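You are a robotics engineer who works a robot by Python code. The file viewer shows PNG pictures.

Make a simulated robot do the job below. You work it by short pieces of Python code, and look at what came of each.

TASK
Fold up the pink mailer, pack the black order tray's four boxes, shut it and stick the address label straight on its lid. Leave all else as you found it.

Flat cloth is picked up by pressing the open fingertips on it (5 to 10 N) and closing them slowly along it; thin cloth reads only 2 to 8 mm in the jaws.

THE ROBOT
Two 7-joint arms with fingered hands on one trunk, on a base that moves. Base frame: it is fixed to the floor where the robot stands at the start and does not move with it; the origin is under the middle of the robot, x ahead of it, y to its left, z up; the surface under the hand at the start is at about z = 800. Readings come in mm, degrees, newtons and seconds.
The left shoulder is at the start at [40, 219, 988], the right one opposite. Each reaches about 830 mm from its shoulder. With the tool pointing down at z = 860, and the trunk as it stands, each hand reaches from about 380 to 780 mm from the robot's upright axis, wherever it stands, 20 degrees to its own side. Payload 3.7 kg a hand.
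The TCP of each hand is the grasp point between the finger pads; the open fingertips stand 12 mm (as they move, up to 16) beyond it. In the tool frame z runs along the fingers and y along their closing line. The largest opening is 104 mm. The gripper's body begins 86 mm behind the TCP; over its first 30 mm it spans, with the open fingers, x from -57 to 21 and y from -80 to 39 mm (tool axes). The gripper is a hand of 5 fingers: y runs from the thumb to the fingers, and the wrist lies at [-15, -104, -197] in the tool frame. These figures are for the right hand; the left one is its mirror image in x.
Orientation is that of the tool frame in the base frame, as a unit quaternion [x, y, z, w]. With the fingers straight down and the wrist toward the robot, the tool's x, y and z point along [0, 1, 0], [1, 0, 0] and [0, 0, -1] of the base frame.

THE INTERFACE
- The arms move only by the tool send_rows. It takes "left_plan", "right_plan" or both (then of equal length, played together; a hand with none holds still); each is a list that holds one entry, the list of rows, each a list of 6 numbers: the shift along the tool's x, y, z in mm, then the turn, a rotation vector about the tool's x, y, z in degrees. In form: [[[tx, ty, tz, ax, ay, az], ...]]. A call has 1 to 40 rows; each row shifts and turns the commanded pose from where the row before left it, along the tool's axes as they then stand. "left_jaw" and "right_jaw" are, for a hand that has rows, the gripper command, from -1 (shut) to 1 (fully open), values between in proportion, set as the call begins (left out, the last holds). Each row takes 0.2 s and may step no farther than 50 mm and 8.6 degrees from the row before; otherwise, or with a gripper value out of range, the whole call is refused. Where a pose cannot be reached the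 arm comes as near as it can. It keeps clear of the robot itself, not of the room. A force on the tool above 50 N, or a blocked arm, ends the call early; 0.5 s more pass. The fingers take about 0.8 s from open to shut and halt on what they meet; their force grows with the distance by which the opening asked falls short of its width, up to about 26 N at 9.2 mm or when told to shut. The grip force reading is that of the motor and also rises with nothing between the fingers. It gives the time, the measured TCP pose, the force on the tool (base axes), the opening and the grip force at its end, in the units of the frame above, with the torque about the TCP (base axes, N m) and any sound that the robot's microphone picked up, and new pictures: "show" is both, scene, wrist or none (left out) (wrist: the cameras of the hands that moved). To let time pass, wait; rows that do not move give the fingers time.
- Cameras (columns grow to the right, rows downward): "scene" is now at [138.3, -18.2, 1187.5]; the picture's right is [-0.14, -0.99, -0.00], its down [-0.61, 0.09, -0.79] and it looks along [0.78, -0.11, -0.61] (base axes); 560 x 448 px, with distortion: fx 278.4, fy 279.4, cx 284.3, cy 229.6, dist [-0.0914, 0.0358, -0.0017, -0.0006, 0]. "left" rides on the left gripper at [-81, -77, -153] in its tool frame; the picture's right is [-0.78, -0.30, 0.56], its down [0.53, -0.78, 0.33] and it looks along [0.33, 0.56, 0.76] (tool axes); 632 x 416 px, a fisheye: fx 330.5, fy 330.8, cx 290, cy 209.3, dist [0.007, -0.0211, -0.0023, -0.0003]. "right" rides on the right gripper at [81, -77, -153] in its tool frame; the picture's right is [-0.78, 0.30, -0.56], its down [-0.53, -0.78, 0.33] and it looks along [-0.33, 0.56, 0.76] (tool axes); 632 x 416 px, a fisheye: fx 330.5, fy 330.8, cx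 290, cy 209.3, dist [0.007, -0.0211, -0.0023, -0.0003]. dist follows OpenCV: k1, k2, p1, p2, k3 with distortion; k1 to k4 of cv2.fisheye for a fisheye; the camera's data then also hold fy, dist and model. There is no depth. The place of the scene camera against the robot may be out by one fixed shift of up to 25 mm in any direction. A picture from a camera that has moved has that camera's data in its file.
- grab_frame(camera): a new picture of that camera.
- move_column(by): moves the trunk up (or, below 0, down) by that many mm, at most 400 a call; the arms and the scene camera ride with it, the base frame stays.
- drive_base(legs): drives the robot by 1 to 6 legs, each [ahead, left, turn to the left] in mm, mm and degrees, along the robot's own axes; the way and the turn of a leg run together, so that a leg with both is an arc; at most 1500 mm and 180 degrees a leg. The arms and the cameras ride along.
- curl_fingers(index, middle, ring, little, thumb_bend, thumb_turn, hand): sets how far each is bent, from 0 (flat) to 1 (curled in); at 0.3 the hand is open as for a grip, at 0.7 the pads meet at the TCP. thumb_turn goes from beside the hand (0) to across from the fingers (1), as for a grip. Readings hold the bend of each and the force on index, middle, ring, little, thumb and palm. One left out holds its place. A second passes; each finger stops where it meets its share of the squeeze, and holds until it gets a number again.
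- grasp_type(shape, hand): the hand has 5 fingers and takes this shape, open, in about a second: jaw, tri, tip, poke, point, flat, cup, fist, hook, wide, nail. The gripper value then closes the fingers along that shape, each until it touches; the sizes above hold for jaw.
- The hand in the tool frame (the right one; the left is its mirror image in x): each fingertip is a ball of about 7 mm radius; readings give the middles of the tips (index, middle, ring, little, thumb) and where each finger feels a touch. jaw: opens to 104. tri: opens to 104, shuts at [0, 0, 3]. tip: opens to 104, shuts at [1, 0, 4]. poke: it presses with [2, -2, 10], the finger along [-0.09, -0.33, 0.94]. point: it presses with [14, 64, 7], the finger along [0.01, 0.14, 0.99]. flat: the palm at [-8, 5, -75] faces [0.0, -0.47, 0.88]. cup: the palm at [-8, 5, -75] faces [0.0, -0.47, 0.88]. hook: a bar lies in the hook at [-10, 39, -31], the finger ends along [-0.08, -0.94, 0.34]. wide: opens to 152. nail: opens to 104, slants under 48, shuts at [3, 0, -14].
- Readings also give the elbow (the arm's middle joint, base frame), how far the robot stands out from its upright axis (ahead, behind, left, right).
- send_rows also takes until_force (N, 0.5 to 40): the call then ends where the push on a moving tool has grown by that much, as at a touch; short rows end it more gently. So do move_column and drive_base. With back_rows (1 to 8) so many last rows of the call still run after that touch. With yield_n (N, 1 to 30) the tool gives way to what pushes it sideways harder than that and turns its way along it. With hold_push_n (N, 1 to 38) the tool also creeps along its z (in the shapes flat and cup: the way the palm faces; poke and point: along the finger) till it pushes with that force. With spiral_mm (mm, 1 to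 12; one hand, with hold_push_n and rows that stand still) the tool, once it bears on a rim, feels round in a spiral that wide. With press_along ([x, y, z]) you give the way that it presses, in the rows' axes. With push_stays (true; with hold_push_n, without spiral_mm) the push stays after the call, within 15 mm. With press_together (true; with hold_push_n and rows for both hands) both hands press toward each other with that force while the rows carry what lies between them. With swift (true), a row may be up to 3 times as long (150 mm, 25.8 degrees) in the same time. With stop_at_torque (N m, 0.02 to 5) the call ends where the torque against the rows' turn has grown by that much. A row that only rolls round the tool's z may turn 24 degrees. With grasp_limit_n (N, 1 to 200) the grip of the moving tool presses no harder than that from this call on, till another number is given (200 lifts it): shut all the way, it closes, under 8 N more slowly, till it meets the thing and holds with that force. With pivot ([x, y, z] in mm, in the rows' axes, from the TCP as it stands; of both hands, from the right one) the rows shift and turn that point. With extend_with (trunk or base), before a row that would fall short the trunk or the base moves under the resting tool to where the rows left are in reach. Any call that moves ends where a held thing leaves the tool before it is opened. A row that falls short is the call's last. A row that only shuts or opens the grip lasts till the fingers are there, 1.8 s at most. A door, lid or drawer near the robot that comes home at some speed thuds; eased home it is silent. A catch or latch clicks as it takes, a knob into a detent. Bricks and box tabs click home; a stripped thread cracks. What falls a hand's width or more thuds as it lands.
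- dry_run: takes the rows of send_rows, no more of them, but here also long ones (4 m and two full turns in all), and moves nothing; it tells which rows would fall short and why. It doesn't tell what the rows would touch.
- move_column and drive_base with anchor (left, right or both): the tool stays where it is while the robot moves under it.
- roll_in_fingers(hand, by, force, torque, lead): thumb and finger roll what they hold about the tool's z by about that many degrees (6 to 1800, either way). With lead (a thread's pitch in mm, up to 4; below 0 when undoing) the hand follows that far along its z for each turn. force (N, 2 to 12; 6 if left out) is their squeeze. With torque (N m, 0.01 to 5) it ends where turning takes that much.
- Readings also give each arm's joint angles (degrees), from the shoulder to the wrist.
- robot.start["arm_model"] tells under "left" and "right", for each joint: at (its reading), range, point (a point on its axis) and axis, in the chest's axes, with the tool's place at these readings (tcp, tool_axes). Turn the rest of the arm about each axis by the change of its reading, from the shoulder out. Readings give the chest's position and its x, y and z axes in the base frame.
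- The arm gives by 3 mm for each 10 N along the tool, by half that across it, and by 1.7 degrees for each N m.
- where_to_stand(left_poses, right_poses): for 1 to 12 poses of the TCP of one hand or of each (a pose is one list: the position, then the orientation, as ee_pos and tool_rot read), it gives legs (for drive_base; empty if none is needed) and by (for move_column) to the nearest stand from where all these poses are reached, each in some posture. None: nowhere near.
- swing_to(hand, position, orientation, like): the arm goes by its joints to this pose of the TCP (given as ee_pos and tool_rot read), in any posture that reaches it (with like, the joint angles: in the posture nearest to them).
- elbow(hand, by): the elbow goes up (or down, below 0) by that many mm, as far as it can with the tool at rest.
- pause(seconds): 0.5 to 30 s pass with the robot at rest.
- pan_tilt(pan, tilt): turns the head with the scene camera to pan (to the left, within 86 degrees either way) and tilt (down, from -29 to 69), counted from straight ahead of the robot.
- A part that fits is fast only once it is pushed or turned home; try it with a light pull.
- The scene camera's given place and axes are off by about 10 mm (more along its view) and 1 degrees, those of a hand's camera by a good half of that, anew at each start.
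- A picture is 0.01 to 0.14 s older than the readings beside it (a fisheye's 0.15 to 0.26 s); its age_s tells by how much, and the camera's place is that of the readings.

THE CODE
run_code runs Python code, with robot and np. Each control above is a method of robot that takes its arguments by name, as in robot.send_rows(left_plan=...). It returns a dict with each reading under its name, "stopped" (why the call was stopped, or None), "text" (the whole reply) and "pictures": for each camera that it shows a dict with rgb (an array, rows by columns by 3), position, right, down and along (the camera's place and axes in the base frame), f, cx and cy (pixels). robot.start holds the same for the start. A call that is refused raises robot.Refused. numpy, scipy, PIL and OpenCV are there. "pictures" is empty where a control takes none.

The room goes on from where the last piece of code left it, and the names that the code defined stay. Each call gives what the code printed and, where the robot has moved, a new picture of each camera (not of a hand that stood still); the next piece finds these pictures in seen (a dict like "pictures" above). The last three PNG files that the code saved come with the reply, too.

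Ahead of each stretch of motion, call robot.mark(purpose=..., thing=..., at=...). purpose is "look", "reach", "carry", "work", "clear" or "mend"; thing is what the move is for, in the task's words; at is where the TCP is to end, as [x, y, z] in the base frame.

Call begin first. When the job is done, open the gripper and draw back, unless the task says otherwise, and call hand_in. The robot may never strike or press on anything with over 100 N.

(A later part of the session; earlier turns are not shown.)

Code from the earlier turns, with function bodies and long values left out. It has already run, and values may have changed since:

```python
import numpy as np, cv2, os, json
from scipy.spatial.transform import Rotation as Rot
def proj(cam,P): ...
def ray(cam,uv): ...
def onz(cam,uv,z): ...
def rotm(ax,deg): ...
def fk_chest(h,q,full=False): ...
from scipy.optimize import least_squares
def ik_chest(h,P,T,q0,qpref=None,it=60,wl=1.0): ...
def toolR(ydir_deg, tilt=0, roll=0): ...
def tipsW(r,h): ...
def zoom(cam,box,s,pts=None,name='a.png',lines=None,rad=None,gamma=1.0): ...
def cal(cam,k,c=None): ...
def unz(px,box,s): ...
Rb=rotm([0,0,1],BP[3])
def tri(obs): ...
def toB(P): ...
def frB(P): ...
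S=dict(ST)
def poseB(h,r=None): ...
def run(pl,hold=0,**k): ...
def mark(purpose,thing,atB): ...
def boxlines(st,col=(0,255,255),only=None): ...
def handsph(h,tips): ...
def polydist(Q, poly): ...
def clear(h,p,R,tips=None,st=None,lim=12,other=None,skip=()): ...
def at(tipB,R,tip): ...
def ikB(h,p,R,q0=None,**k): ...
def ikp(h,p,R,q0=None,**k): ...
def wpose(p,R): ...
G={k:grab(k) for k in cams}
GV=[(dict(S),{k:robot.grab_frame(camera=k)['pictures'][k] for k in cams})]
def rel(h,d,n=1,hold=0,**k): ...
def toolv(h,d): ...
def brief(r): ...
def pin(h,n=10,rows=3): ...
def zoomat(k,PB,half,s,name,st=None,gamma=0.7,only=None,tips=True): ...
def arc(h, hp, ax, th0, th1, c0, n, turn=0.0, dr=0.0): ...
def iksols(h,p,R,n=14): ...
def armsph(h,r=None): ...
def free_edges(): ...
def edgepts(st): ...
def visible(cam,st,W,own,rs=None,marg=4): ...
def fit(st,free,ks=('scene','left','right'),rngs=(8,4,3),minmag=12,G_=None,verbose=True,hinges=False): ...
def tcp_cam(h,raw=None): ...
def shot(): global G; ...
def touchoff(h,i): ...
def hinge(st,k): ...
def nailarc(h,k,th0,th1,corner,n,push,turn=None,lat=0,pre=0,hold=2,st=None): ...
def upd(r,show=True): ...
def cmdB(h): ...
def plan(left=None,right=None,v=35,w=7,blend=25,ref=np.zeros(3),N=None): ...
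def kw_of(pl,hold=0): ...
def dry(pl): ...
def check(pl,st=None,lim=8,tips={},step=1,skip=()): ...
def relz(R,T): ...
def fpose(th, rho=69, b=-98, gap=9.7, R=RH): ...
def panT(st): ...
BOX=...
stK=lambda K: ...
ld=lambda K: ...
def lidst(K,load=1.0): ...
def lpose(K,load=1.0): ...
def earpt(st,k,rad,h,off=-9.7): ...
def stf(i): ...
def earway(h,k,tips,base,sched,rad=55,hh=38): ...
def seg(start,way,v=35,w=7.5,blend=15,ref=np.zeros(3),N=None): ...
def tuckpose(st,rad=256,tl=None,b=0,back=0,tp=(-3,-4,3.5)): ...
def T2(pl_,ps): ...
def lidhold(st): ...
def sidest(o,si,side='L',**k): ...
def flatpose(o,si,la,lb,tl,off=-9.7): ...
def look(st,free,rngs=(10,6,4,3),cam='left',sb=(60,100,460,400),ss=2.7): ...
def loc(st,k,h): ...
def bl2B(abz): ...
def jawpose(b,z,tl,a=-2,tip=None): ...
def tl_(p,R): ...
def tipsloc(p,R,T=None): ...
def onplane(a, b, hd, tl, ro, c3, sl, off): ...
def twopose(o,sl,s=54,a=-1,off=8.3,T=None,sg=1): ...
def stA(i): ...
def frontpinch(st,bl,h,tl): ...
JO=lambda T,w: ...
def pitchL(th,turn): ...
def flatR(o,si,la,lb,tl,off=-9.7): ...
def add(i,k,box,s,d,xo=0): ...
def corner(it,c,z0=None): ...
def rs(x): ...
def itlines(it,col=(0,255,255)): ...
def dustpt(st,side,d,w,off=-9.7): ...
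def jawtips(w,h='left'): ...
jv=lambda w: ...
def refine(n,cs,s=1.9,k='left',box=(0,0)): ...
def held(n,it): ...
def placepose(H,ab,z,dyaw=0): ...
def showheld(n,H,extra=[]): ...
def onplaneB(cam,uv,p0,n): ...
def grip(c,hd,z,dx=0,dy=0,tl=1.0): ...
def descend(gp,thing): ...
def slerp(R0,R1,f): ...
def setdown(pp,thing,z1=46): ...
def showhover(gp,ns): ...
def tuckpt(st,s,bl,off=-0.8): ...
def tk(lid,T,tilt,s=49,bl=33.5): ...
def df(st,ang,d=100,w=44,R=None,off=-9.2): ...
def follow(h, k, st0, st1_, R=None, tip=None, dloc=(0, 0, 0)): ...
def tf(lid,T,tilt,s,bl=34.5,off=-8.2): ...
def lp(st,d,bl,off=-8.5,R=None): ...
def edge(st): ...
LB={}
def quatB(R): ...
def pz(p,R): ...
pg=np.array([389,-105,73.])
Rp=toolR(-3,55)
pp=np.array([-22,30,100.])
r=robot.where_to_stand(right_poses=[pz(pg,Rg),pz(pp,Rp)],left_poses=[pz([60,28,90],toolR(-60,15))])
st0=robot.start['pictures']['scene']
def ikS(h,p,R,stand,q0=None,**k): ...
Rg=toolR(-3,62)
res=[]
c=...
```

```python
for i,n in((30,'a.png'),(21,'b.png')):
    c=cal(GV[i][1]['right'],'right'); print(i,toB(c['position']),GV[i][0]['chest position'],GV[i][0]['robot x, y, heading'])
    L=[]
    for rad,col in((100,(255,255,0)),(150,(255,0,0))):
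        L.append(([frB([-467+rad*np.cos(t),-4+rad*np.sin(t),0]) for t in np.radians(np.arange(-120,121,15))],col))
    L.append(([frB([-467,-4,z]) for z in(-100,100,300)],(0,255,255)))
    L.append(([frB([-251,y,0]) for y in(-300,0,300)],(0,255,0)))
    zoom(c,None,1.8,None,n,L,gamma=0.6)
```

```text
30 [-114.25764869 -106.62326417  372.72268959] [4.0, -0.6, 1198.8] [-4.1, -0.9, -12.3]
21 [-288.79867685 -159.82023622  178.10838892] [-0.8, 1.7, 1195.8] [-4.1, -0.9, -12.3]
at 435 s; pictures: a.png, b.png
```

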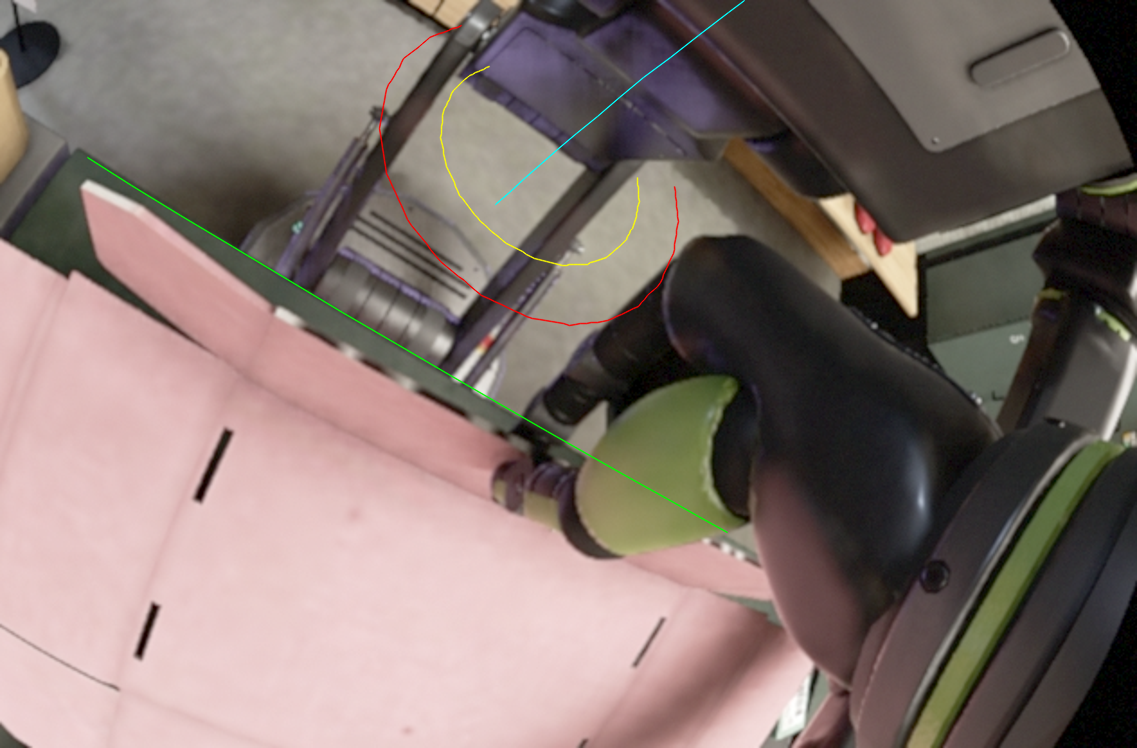

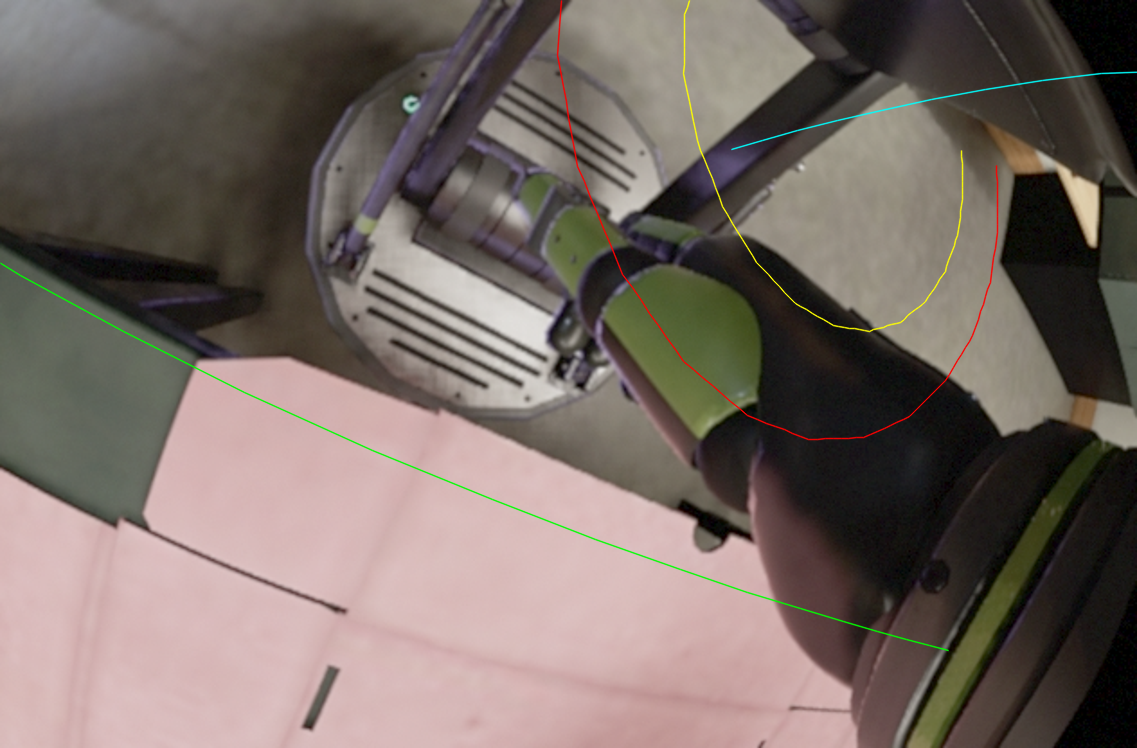

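```python
c=cal(GV[30][1]['right'],'right'); c2=cal(GV[21][1]['right'],'right')
def sym(c,p1,p2,s=1.8):
    o=toB(c['position']); d1=ray(c,unz(p1,(0,0),s))[0]@Rb; d2=ray(c,unz(p2,(0,0),s))[0]@Rb
    f=lambda t:[(o+t[0]*d1-o-t[1]*d2)[0],(t[0]*d1-t[1]*d2)[2],((2*o+t[0]*d1+t[1]*d2)[1]/2+4)]
    t=least_squares(f,[500,500]).x; return np.round(o+t[0]*d1),np.round(o+t[1]*d2)
print('waist low edge',sym(c,(468,70),(592,168)))
print('waist front edge',sym(c,(520,28),(690,158)))
print('strut tops',sym(c,(378,112),(578,246)))
print(tri([(c,unz((592,168),(0,0),1.8)),(c2,unz((842,72),(0,0),1.8))]))
P,_=tri([(c,unz((592,168),(0,0),1.8)),(c2,unz((842,72),(0,0),1.8))]); print(toB(P))
zoom(c,(220,0,480,150),4,None,'a.png',gamma=0.45)
```

```text
waist low edge (array([-641., -103., -139.]), array([-635.,   93., -146.]))
waist front edge (array([-492.,  -92.,   76.]), array([-493.,   84.,   79.]))
strut tops (array([-596., -166., -246.]), array([-597.,  158., -245.]))
(array([-148.65504712,  132.31492725,  653.70385749]), [0.2, 0.2])
[-638.01388974   94.18996581 -148.16579402]
at 435 s; pictures: a.png
```

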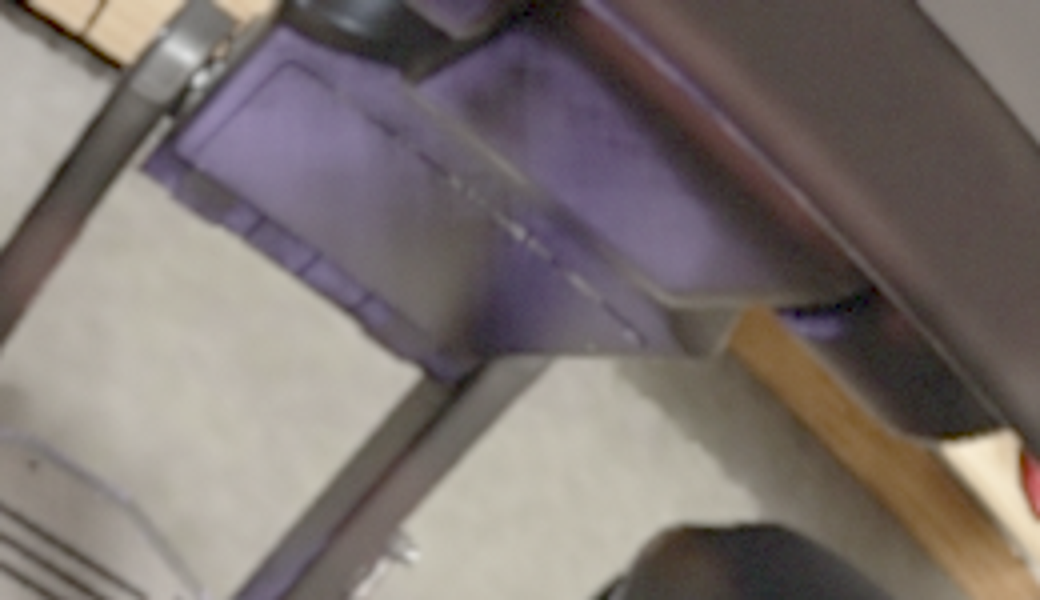

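```python
pr_,Rr_=poseB('right'); pl_,Rl_=poseB('left')
Rrdy=toolR(-3,56); prdy=np.array([125,-157,150.])
Rpk=toolR(-50,22); ppk=np.array([-15,190,165.])
wr=[(pr_+[0,0,30],Rr_),(np.array([50,-10,160.]),slerp(Rr_,Rrdy,0.3)),(prdy,Rrdy)]
wl=[(pl_+[-5,25,45],slerp(Rl_,Rpk,0.25)),(ppk,Rpk)]
C=seg(cmdB('right'),wr,v=32,w=7.8,blend=25); A=seg(cmdB('left'),wl,blend=25,N=10); A=A+[A[-1]]*(len(C)-len(A))
pl={'left':A,'right':C,'cmd':True}; print(len(C)); check(pl,BOX,lim=20); ok=dry(pl)
if ok:
    mark('reach','address label',pg)
    r=run(pl,right_jaw=jv(36),left_jaw=jv(30))
    print('elbows',toB(np.array(S['left_elbow'])),toB(np.array(S['right_elbow'])))
    b=look(dict(BOX,lid=90),[],cam=('left','right'),sb=(160,100,400,330),ss=4)
```

```text
16
near: {'r:lid': (('i2', 10.6), 0)}
dry: left hand would fall short: row 3, 4, 5, 6, 7, 8, 9, 10 (row 3: joint 4 at its end (1 is at the shoulder); short by 7.0 mm and 2.0 degrees; another posture of the arm reaches the last pose; with extend_with the robot looks for a place from which the rows are in reach) []
at 435 s; pictures: scene
```

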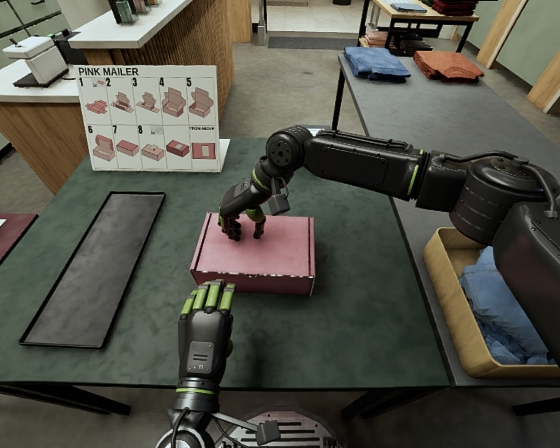

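```python
ppk=np.array([5,190,160.])
wl=[(pl_+[22,8,38],Rl_),(np.array([-40,135,148.]),slerp(Rl_,Rpk,0.3)),(ppk,Rpk)]
A=seg(cmdB('left'),wl,blend=20,N=11); A=[cmdB('left')]*1+A+[A[-1]]*(len(C)-len(A)-1)
pl={'left':A,'right':C,'cmd':True}; check(pl,BOX,lim=20); ok=dry(pl)
if ok:
    mark('reach','address label',pg)
    r=run(pl,right_jaw=jv(36),left_jaw=jv(30))
    print('elbows',toB(np.array(S['left_elbow'])),toB(np.array(S['right_elbow'])))
    b=look(dict(BOX,lid=90),[],cam=('left','right'),sb=(160,100,400,330),ss=4)
```

```text
near: {'r:lid': (('i2', 10.6), 0)}
dry: every row is in reach []
t 438.4 stopped: None
  left B [  6.3 190.  160.6] idx [ 15.5 169.3 165.6] thb [ -6.8 206.2 149.2] F [-1.  -0.   0.4] w 29.6 ff [0.1, 0.0, 0.0, 0.0, 0.0, 0.1] q [ 64  73 -77 116  93 -24 -18]
  right B [ 124.4 -159.7  150.5] idx [ 141.9 -154.4  169. ] thb [ 112.2 -158.8  127.3] F [ 0.  -0.1 -0.3] w 34.6 ff [0.0, 0.1, 0.1, 0.0, 0.0, 0.0] q [ 30  36 -56 107 -47 -58  87]
elbows [-323.49350281  511.70737206  348.6303485 ] [-282.10533943 -393.10332081  168.4303485 ]
at 438 s; pictures: scene, right, left, b.png, c.png, a.png
```

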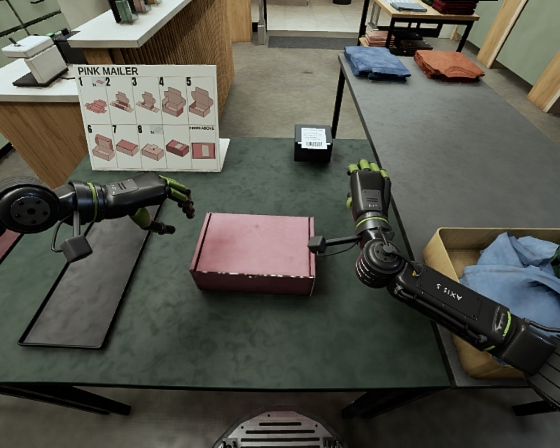

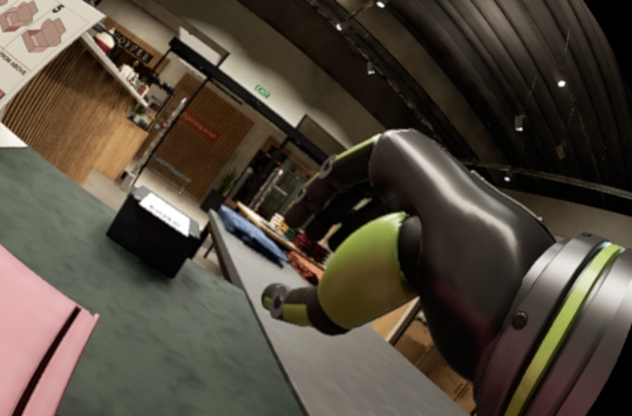

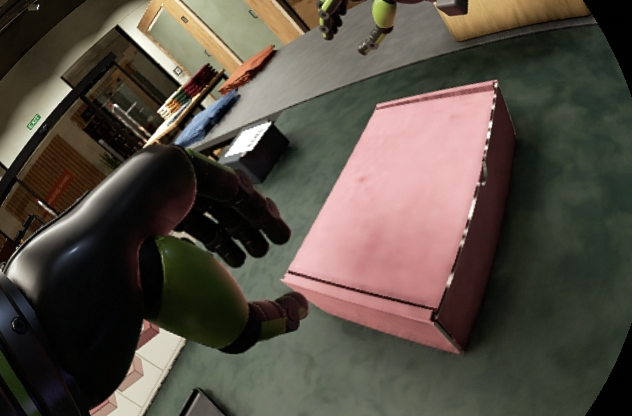

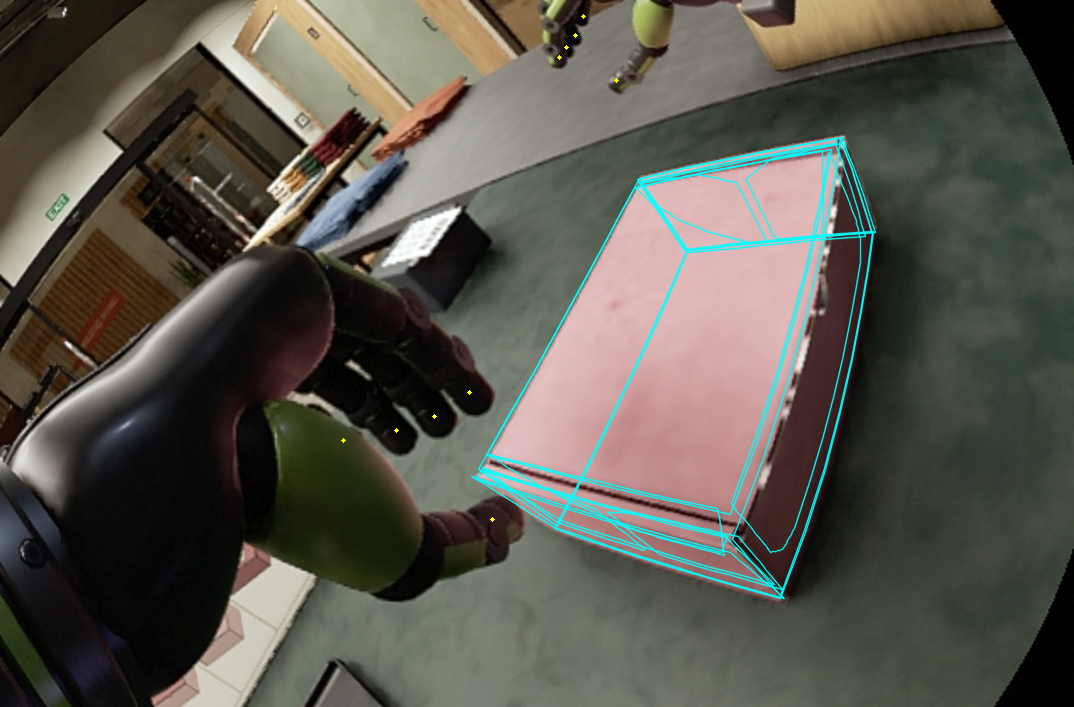

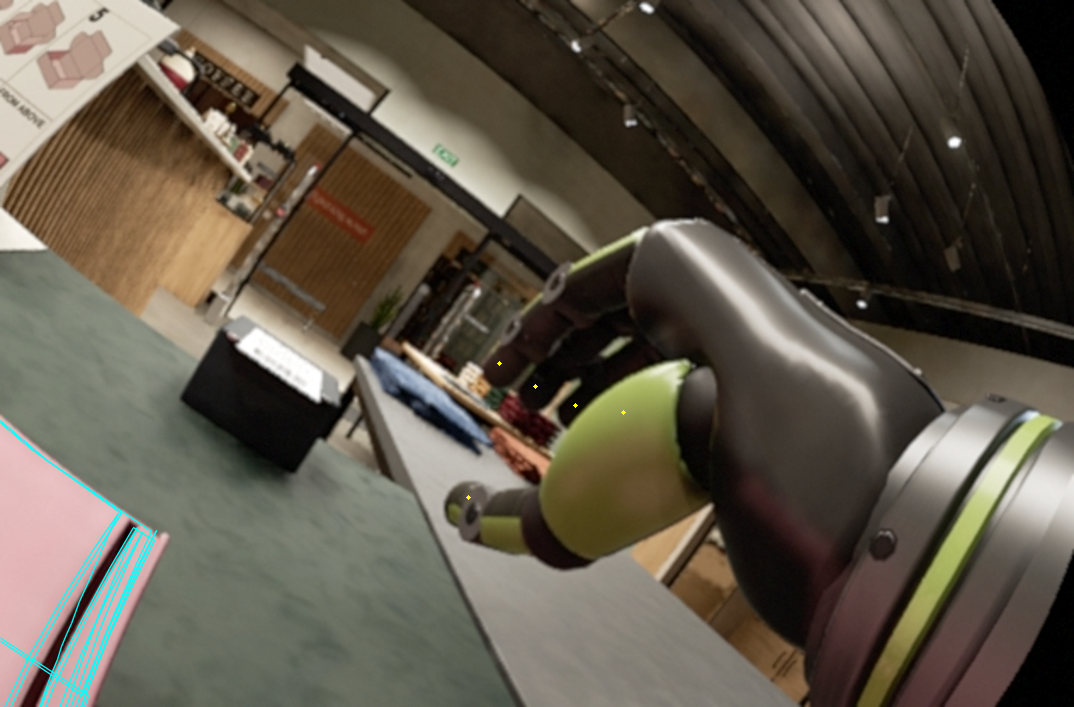

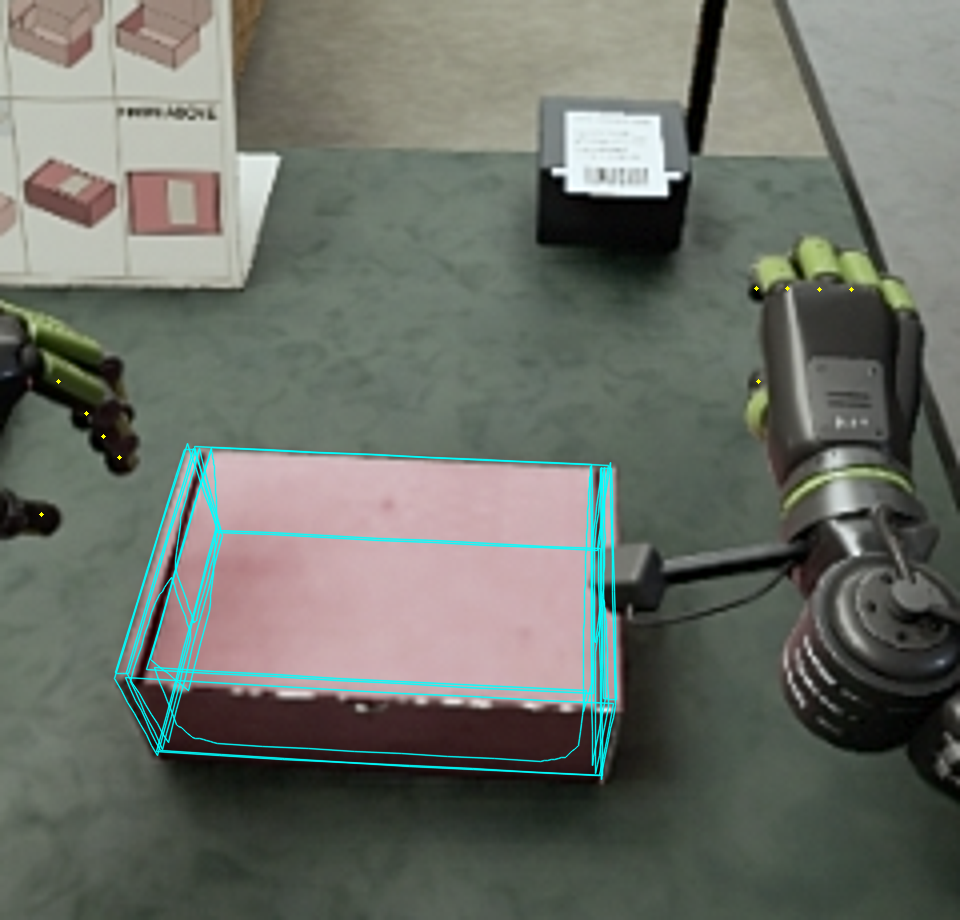

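```python
G0=G; S0=dict(S)
r=upd(robot.elbow(hand='right',by=55)); print(toB(np.array(S['right_elbow'])))
if toB(np.array(S['right_elbow']))[2]>200:
    r=upd(robot.drive_base(legs=[[170,50,0]])); print(S['robot x, y, heading'],toB(np.array(S['chest position'])),toB(np.array(S['right_elbow'])))
    shot()
    LP=[([frB(LB[k]) for k in('FL','FR','BR','BL','FL')],(0,255,255))]
    T_=np.r_[tipsW(S,'right'),tipsW(S,'left')]
    zoom(G['scene'],(160,100,440,330),3.5,T_,'a.png',LP+boxlines(BOX),gamma=0.8)
    zoom(G['right'],None,1.7,T_,'b.png',LP,gamma=0.7); zoom(G['left'],None,1.7,T_,'c.png',LP,gamma=0.7)
```

```text
t 439.5 stopped: None
  left B [  6.1 190.  160.7] idx [ 15.3 169.3 165.7] thb [ -7.  206.1 149.3] F [ 0.  -0.1  0.8] w 29.6 ff [0.0, 0.0, 0.1, 0.0, 0.0, 0.1] q [ 64  73 -77 116  93 -24 -18]
  right B [ 123.9 -160.5  149.1] idx [ 141.3 -155.2  167.6] thb [ 111.6 -159.6  125.9] F [-0.2  0.6  0.6] w 34.6 ff [0.0, 0.0, 0.0, 0.0, 0.0, 0.1] q [ 45  41 -76 107 -42 -68  98]
[-242.05920395 -415.04658934  219.4303485 ]
t 441.7 stopped: None
  left B [177.4 241.1 160.4] idx [186.6 220.4 165.4] thb [164.2 257.2 149. ] F [ 0.1  0.1 -0.6] w 29.6 ff [0.1, 0.0, 0.1, 0.0, 0.0, 0.1] q [ 64  73 -77 116  93 -24 -18]
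  right B [ 293.9 -108.7  149.5] idx [ 311.5 -103.5  167.9] thb [ 281.6 -107.9  126.4] F [ 0.5  0.  -0.3] w 34.6 ff [0.0, 0.1, 0.0, 0.0, 0.0, 0.0] q [ 45  41 -76 107 -42 -68  98]
[178.7, 10.8, -12.0] [-291.2702027    47.64699999  393.4303485 ] [ -72.20230588 -364.78095321  221.4303485 ]
at 442 s; pictures: scene, right, left, a.png, b.png, c.png
```

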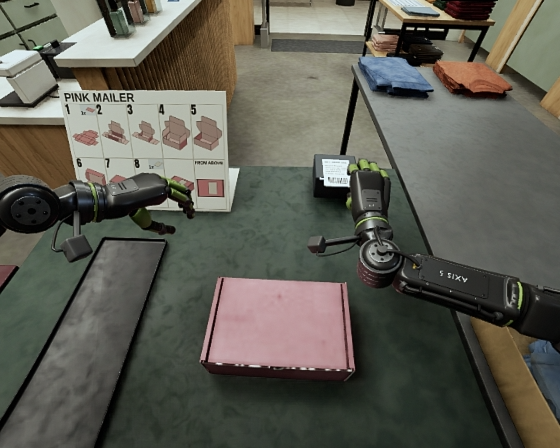

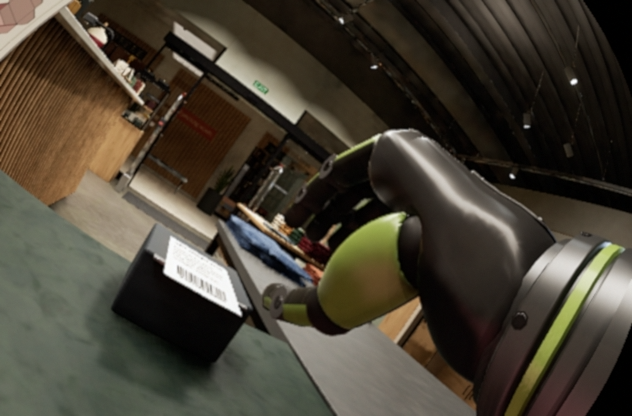

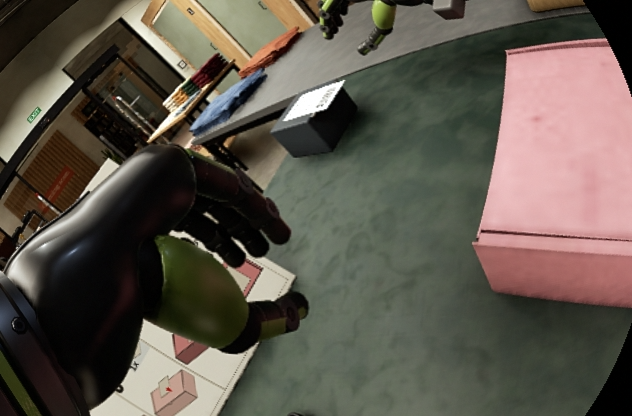

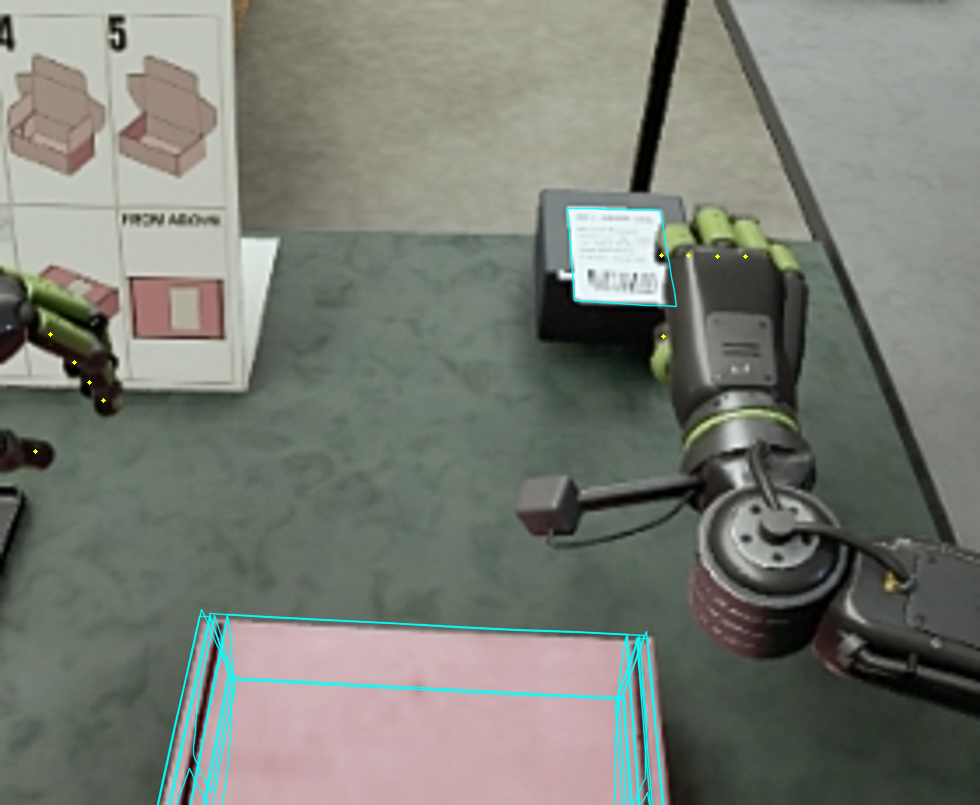

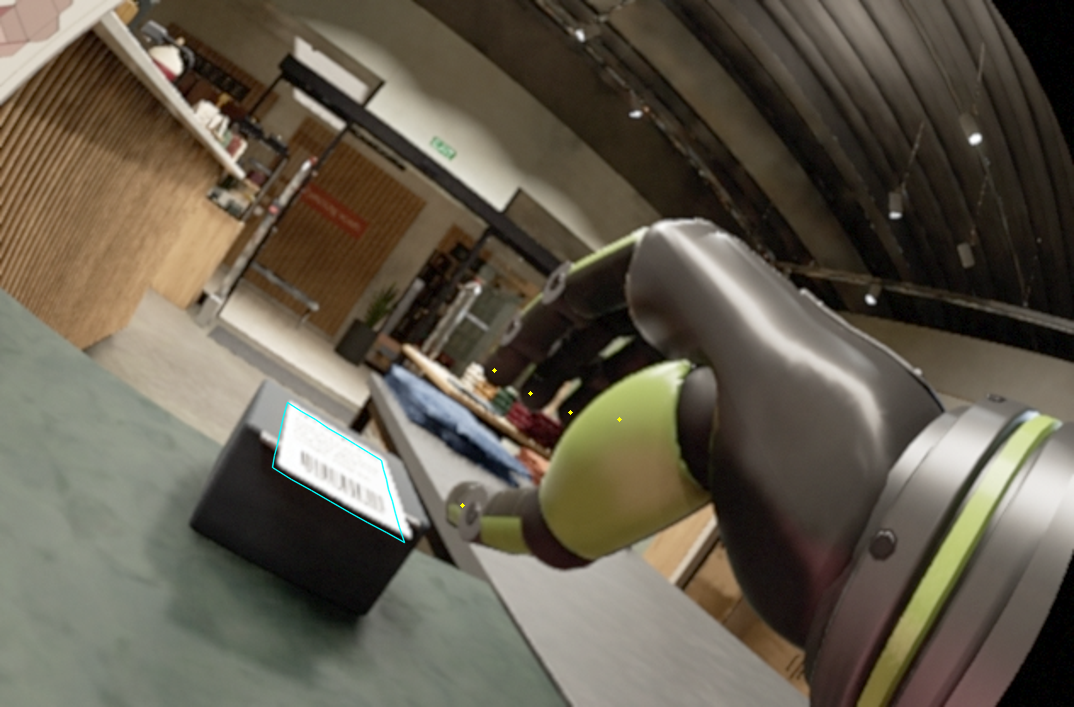

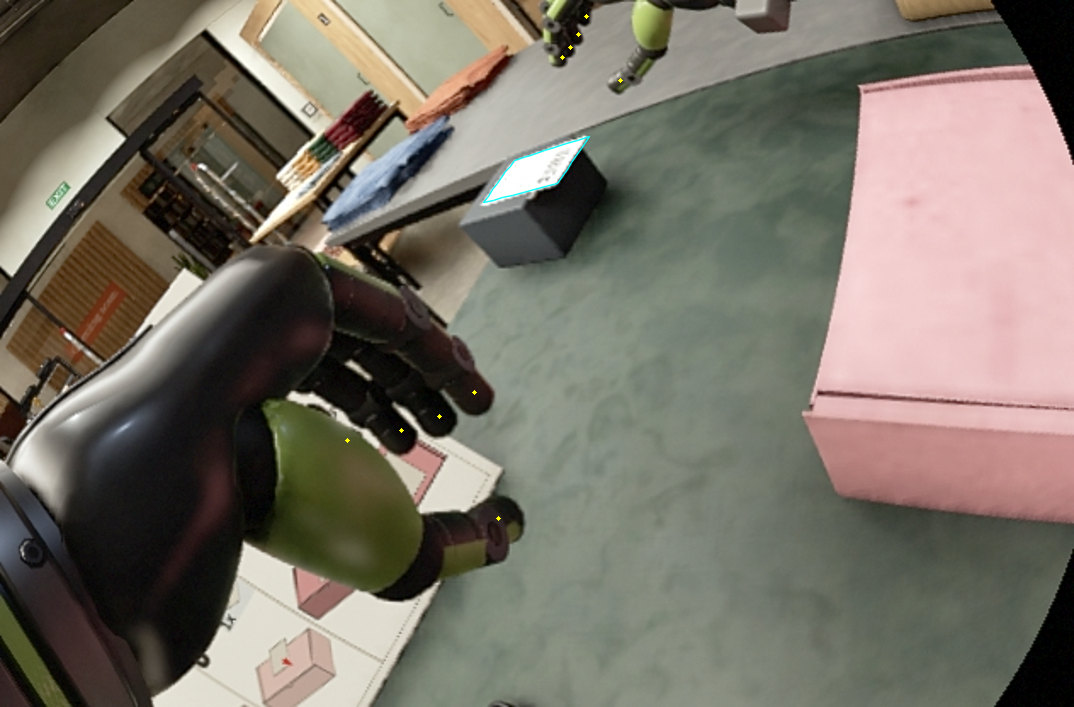

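```python
def armpts(h,q=None):
    Cx=rotm([0,0,1],S['robot x, y, heading'][2]); p,t,pts,axs=fk_chest(h,np.array(S[h+'_joint angles'] if q is None else q,float),True)
    return toB(pts@Cx.T+S['chest position']),axs@Cx.T@Rb,toB(Cx@p+S['chest position'])
pts,axs,pf=armpts('right'); print(np.round(pts),np.round(axs[5],2),pf-poseB('right')[0])
off=poseB('right')[0]-pf
def ring(c,ax,r):
    u=np.cross(ax,[0.3,0.5,0.8]); u/=np.linalg.norm(u); v=np.cross(ax,u)
    return [frB(c+r*(np.cos(t)*u+np.sin(t)*v)) for t in np.linspace(0,2*np.pi,17)]
L=[(ring(pts[5]+off+s*axs[5],axs[5],36),col) for s,col in((45,(0,255,255)),(-45,(255,255,0)))]
zoom(G['scene'],(300,200,460,330),6,None,'a.png',L,gamma=0.6)
zoom(G['right'],(130,210,270,350),7,None,'b.png',gamma=0.7); zoom(G['left'],(260,60,370,160),9,None,'c.png',gamma=0.7)
```

```text
[[-252. -102.  394.]
 [-252. -170.  394.]
 [-201. -232.  344.]
 [ -69. -363.  220.]
 [ -14. -288.  198.]
 [  73. -110.  176.]
 [ 128. -113.  179.]] [-0.05  0.15  0.99] [1.26433857 1.39314181 2.8550192 ]
at 442 s; pictures: a.png, b.png, c.png
```

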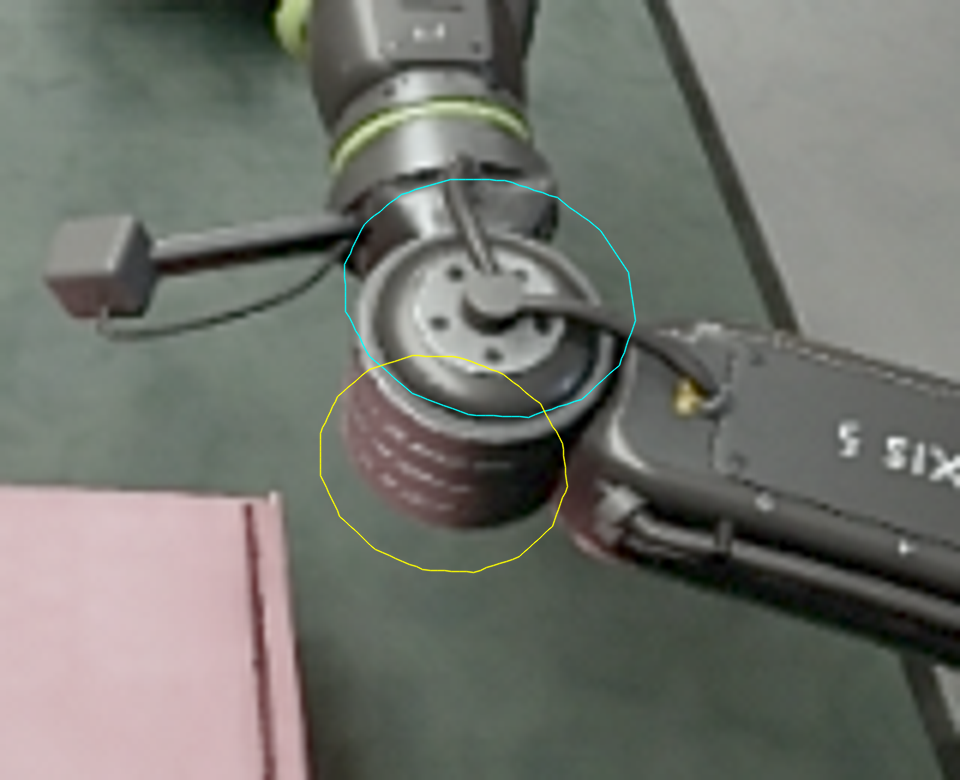

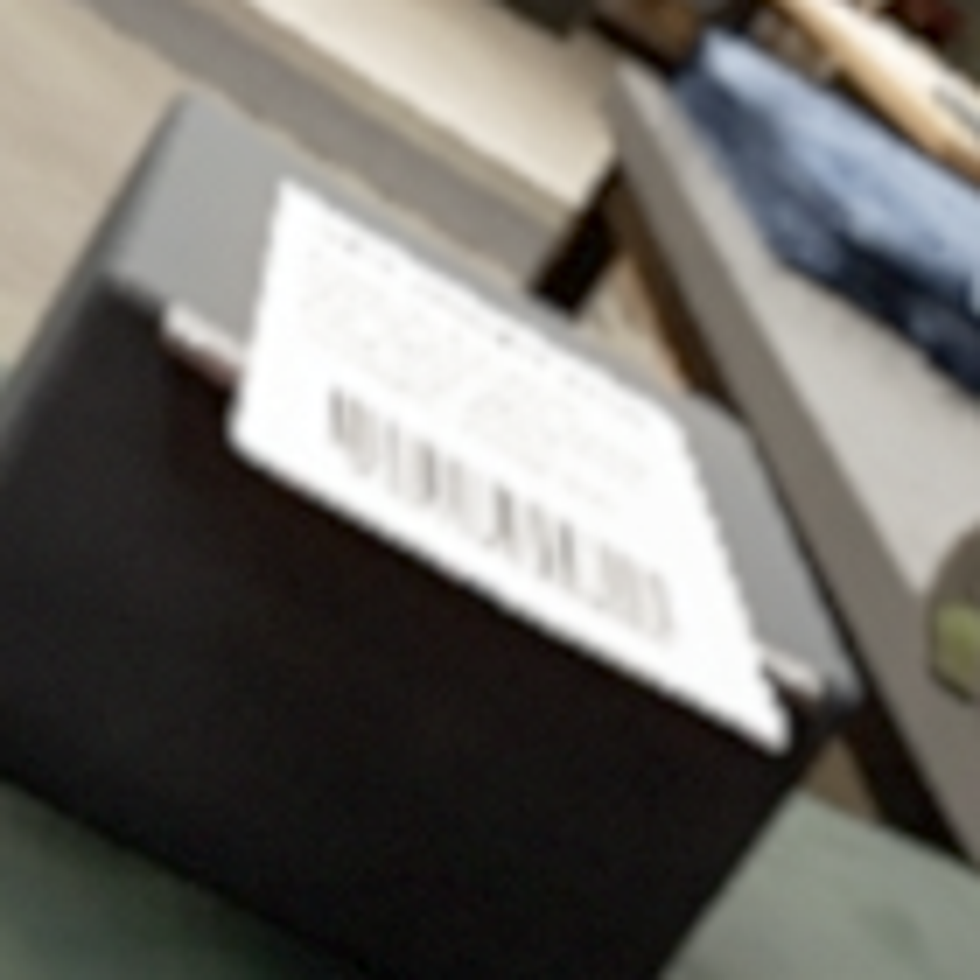

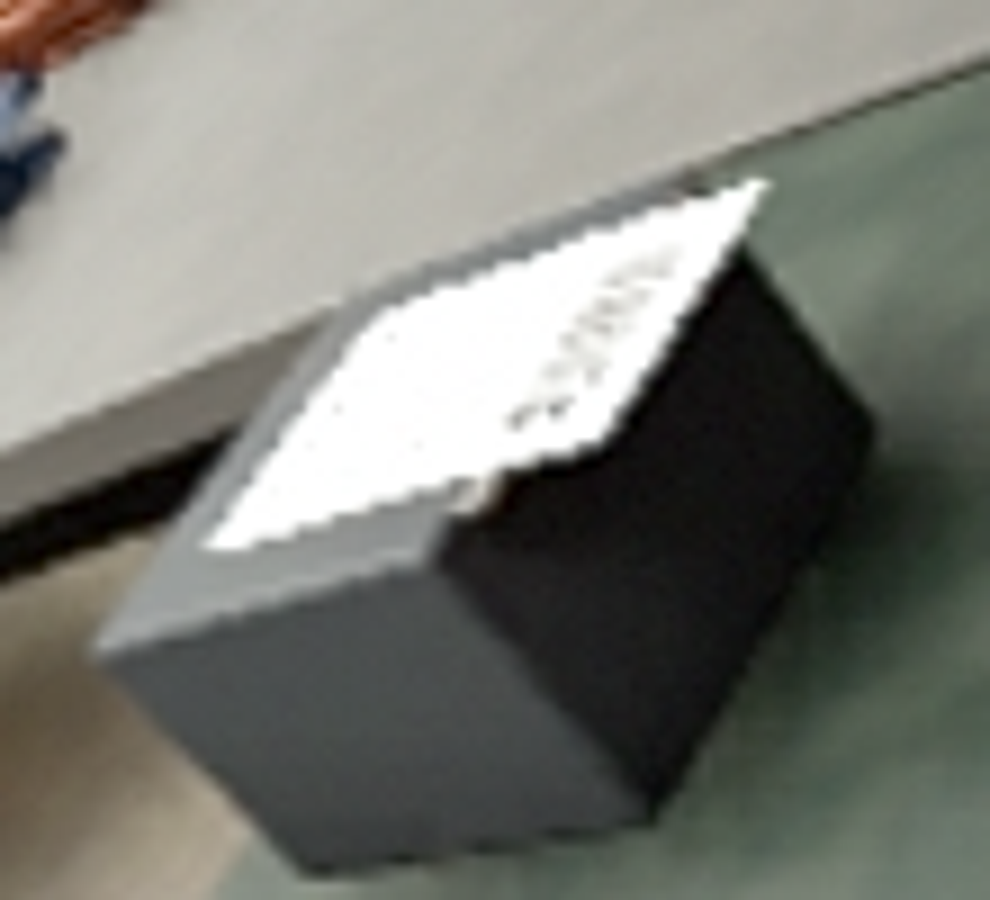

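```python
rr={'FL':(229,440),'FR':(790,753),'BR':(672,412),'BL':(283,178),'barL':(166,326),'dFLt':(103,275)}
ll={'FL':(607,440),'FR':(772,177),'BR':(380,314),'BL':(200,548),'barL':(480,512),'dFLt':(432,562)}
L2={}
for k in rr:
    P,e=tri([(G['right'],unz(rr[k],(130,210),7)),(G['left'],unz(ll[k],(260,60),9))]); L2[k]=toB(P); print(k,np.round(L2[k],1),e)
def segdist(P,Q,lo,hi):
    X=np.linspace(P,Q,25); return np.linalg.norm(X-np.clip(X,lo,hi),axis=1).min()
for tau in(60,65):
  for qp in([50,25,-70,55,-30,-30,90],[45,10,-30,55,-30,-20,60],[35,0,0,55,0,0,0]):
    q,e,ea,pts=ikB('right',np.array([390,-105,72.]),toolR(-3,tau),qp,wl=0.0)
    print(tau,np.round(q),round(e,1),'el',np.round(pts[3]),'wr',np.round(pts[5]),'box',round(segdist(pts[3],pts[5],[-66,-80,0],[100,176,80])))
```

```text
FL [380.8 -68.5  71.4] [2.2, 1.2]
FR [ 380.3 -150.2   70.3] [1.6, 0.8]
BR [ 491.4 -150.5   74.3] [1.9, 1.1]
BL [497.5 -74.2  74.1] [1.1, 0.7]
barL [408.3 -58.9  70.7] [1.9, 1.1]
dFLt [416.6 -49.4  69.4] [2.0, 1.1]
60 [ 38.  23. -62.  68. -68. -47. 117.] 0.0 el [ -59. -276.  166.] wr [ 166. -108.   80.] box 63
60 [  22.    3.  -18.   68. -106.  -20.  114.] 0.0 el [-117. -181.  107.] wr [ 166. -108.   80.] box 45
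60 [ 20. -13.   7.  68.  -7.   9.  -7.] 0.0 el [-125. -104.  111.] wr [ 166. -108.   80.] box 28
65 [ 38.  21. -63.  64. -78. -50. 125.] 0.0 el [ -59. -267.  161.] wr [ 167. -108.   61.] box 62
65 [  24.    7.  -27.   64. -112.  -30.  128.] 0.0 el [-106. -203.  114.] wr [ 167. -108.   61.] box 49
65 [ 21. -12.   7.  64.  -8.  18.  -6.] 0.0 el [-123. -107.  111.] wr [ 167. -108.   61.] box 28
at 442 s; pictures: none, as the robot has not moved
```

```python
Rg=toolR(-2.5,62)
pl=plan(right=[(np.array([335,-105,92.]),toolR(-2.5,60)),(np.array([366,-104,76.]),Rg)],v=22,blend=20); print(len(pl['right'])); ok=dry(pl)
mark('reach','address label',[390,-105,73])
r=run(pl,hold=0)
pts,axs,pf=armpts('right'); print('elbow',np.round(pts[3]),'wrist',np.round(pts[5]),'box',segdist(pts[3],pts[5],[-66,-80,0],[100,176,80]))
shot()
LP=[([frB(L2[k]) for k in('FL','FR','BR','BL','FL')],(0,255,255))]
T_=np.r_[tipsW(S,'right'),tipsW(S,'left')]
zoom(G['scene'],(270,130,450,330),5,T_,'a.png',LP,gamma=0.7)
zoom(G['right'],(130,130,400,380),4,T_,'b.png',LP,gamma=0.7); zoom(G['left'],(260,40,440,180),6,T_,'c.png',LP,gamma=0.7)
```

```text
6
dry: every row is in reach []
t 443.4 stopped: None
  left B [177.2 241.2 160.5] idx [186.4 220.6 165.5] thb [164.  257.3 149.1] F [-0.3  0.3 -0.3] w 29.6 ff [0.1, 0.1, 0.0, 0.1, 0.1, 0.0] q [ 64  73 -77 116  93 -24 -18]
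  right B [ 366.9 -101.8   75.9] idx [382.2 -96.2  96.1] thb [ 357.2 -101.3   51.5] F [-0.5 -0.3 -0.5] w 34.6 ff [0.0, 0.0, 0.0, 0.0, 0.0, 0.0] q [ 45  28 -79  74 -61 -59 121]
elbow [ -45. -302.  192.] wrist [ 144. -108.   79.] box 51.41770089371644
at 443 s; pictures: scene, right, a.png, b.png, c.png
```

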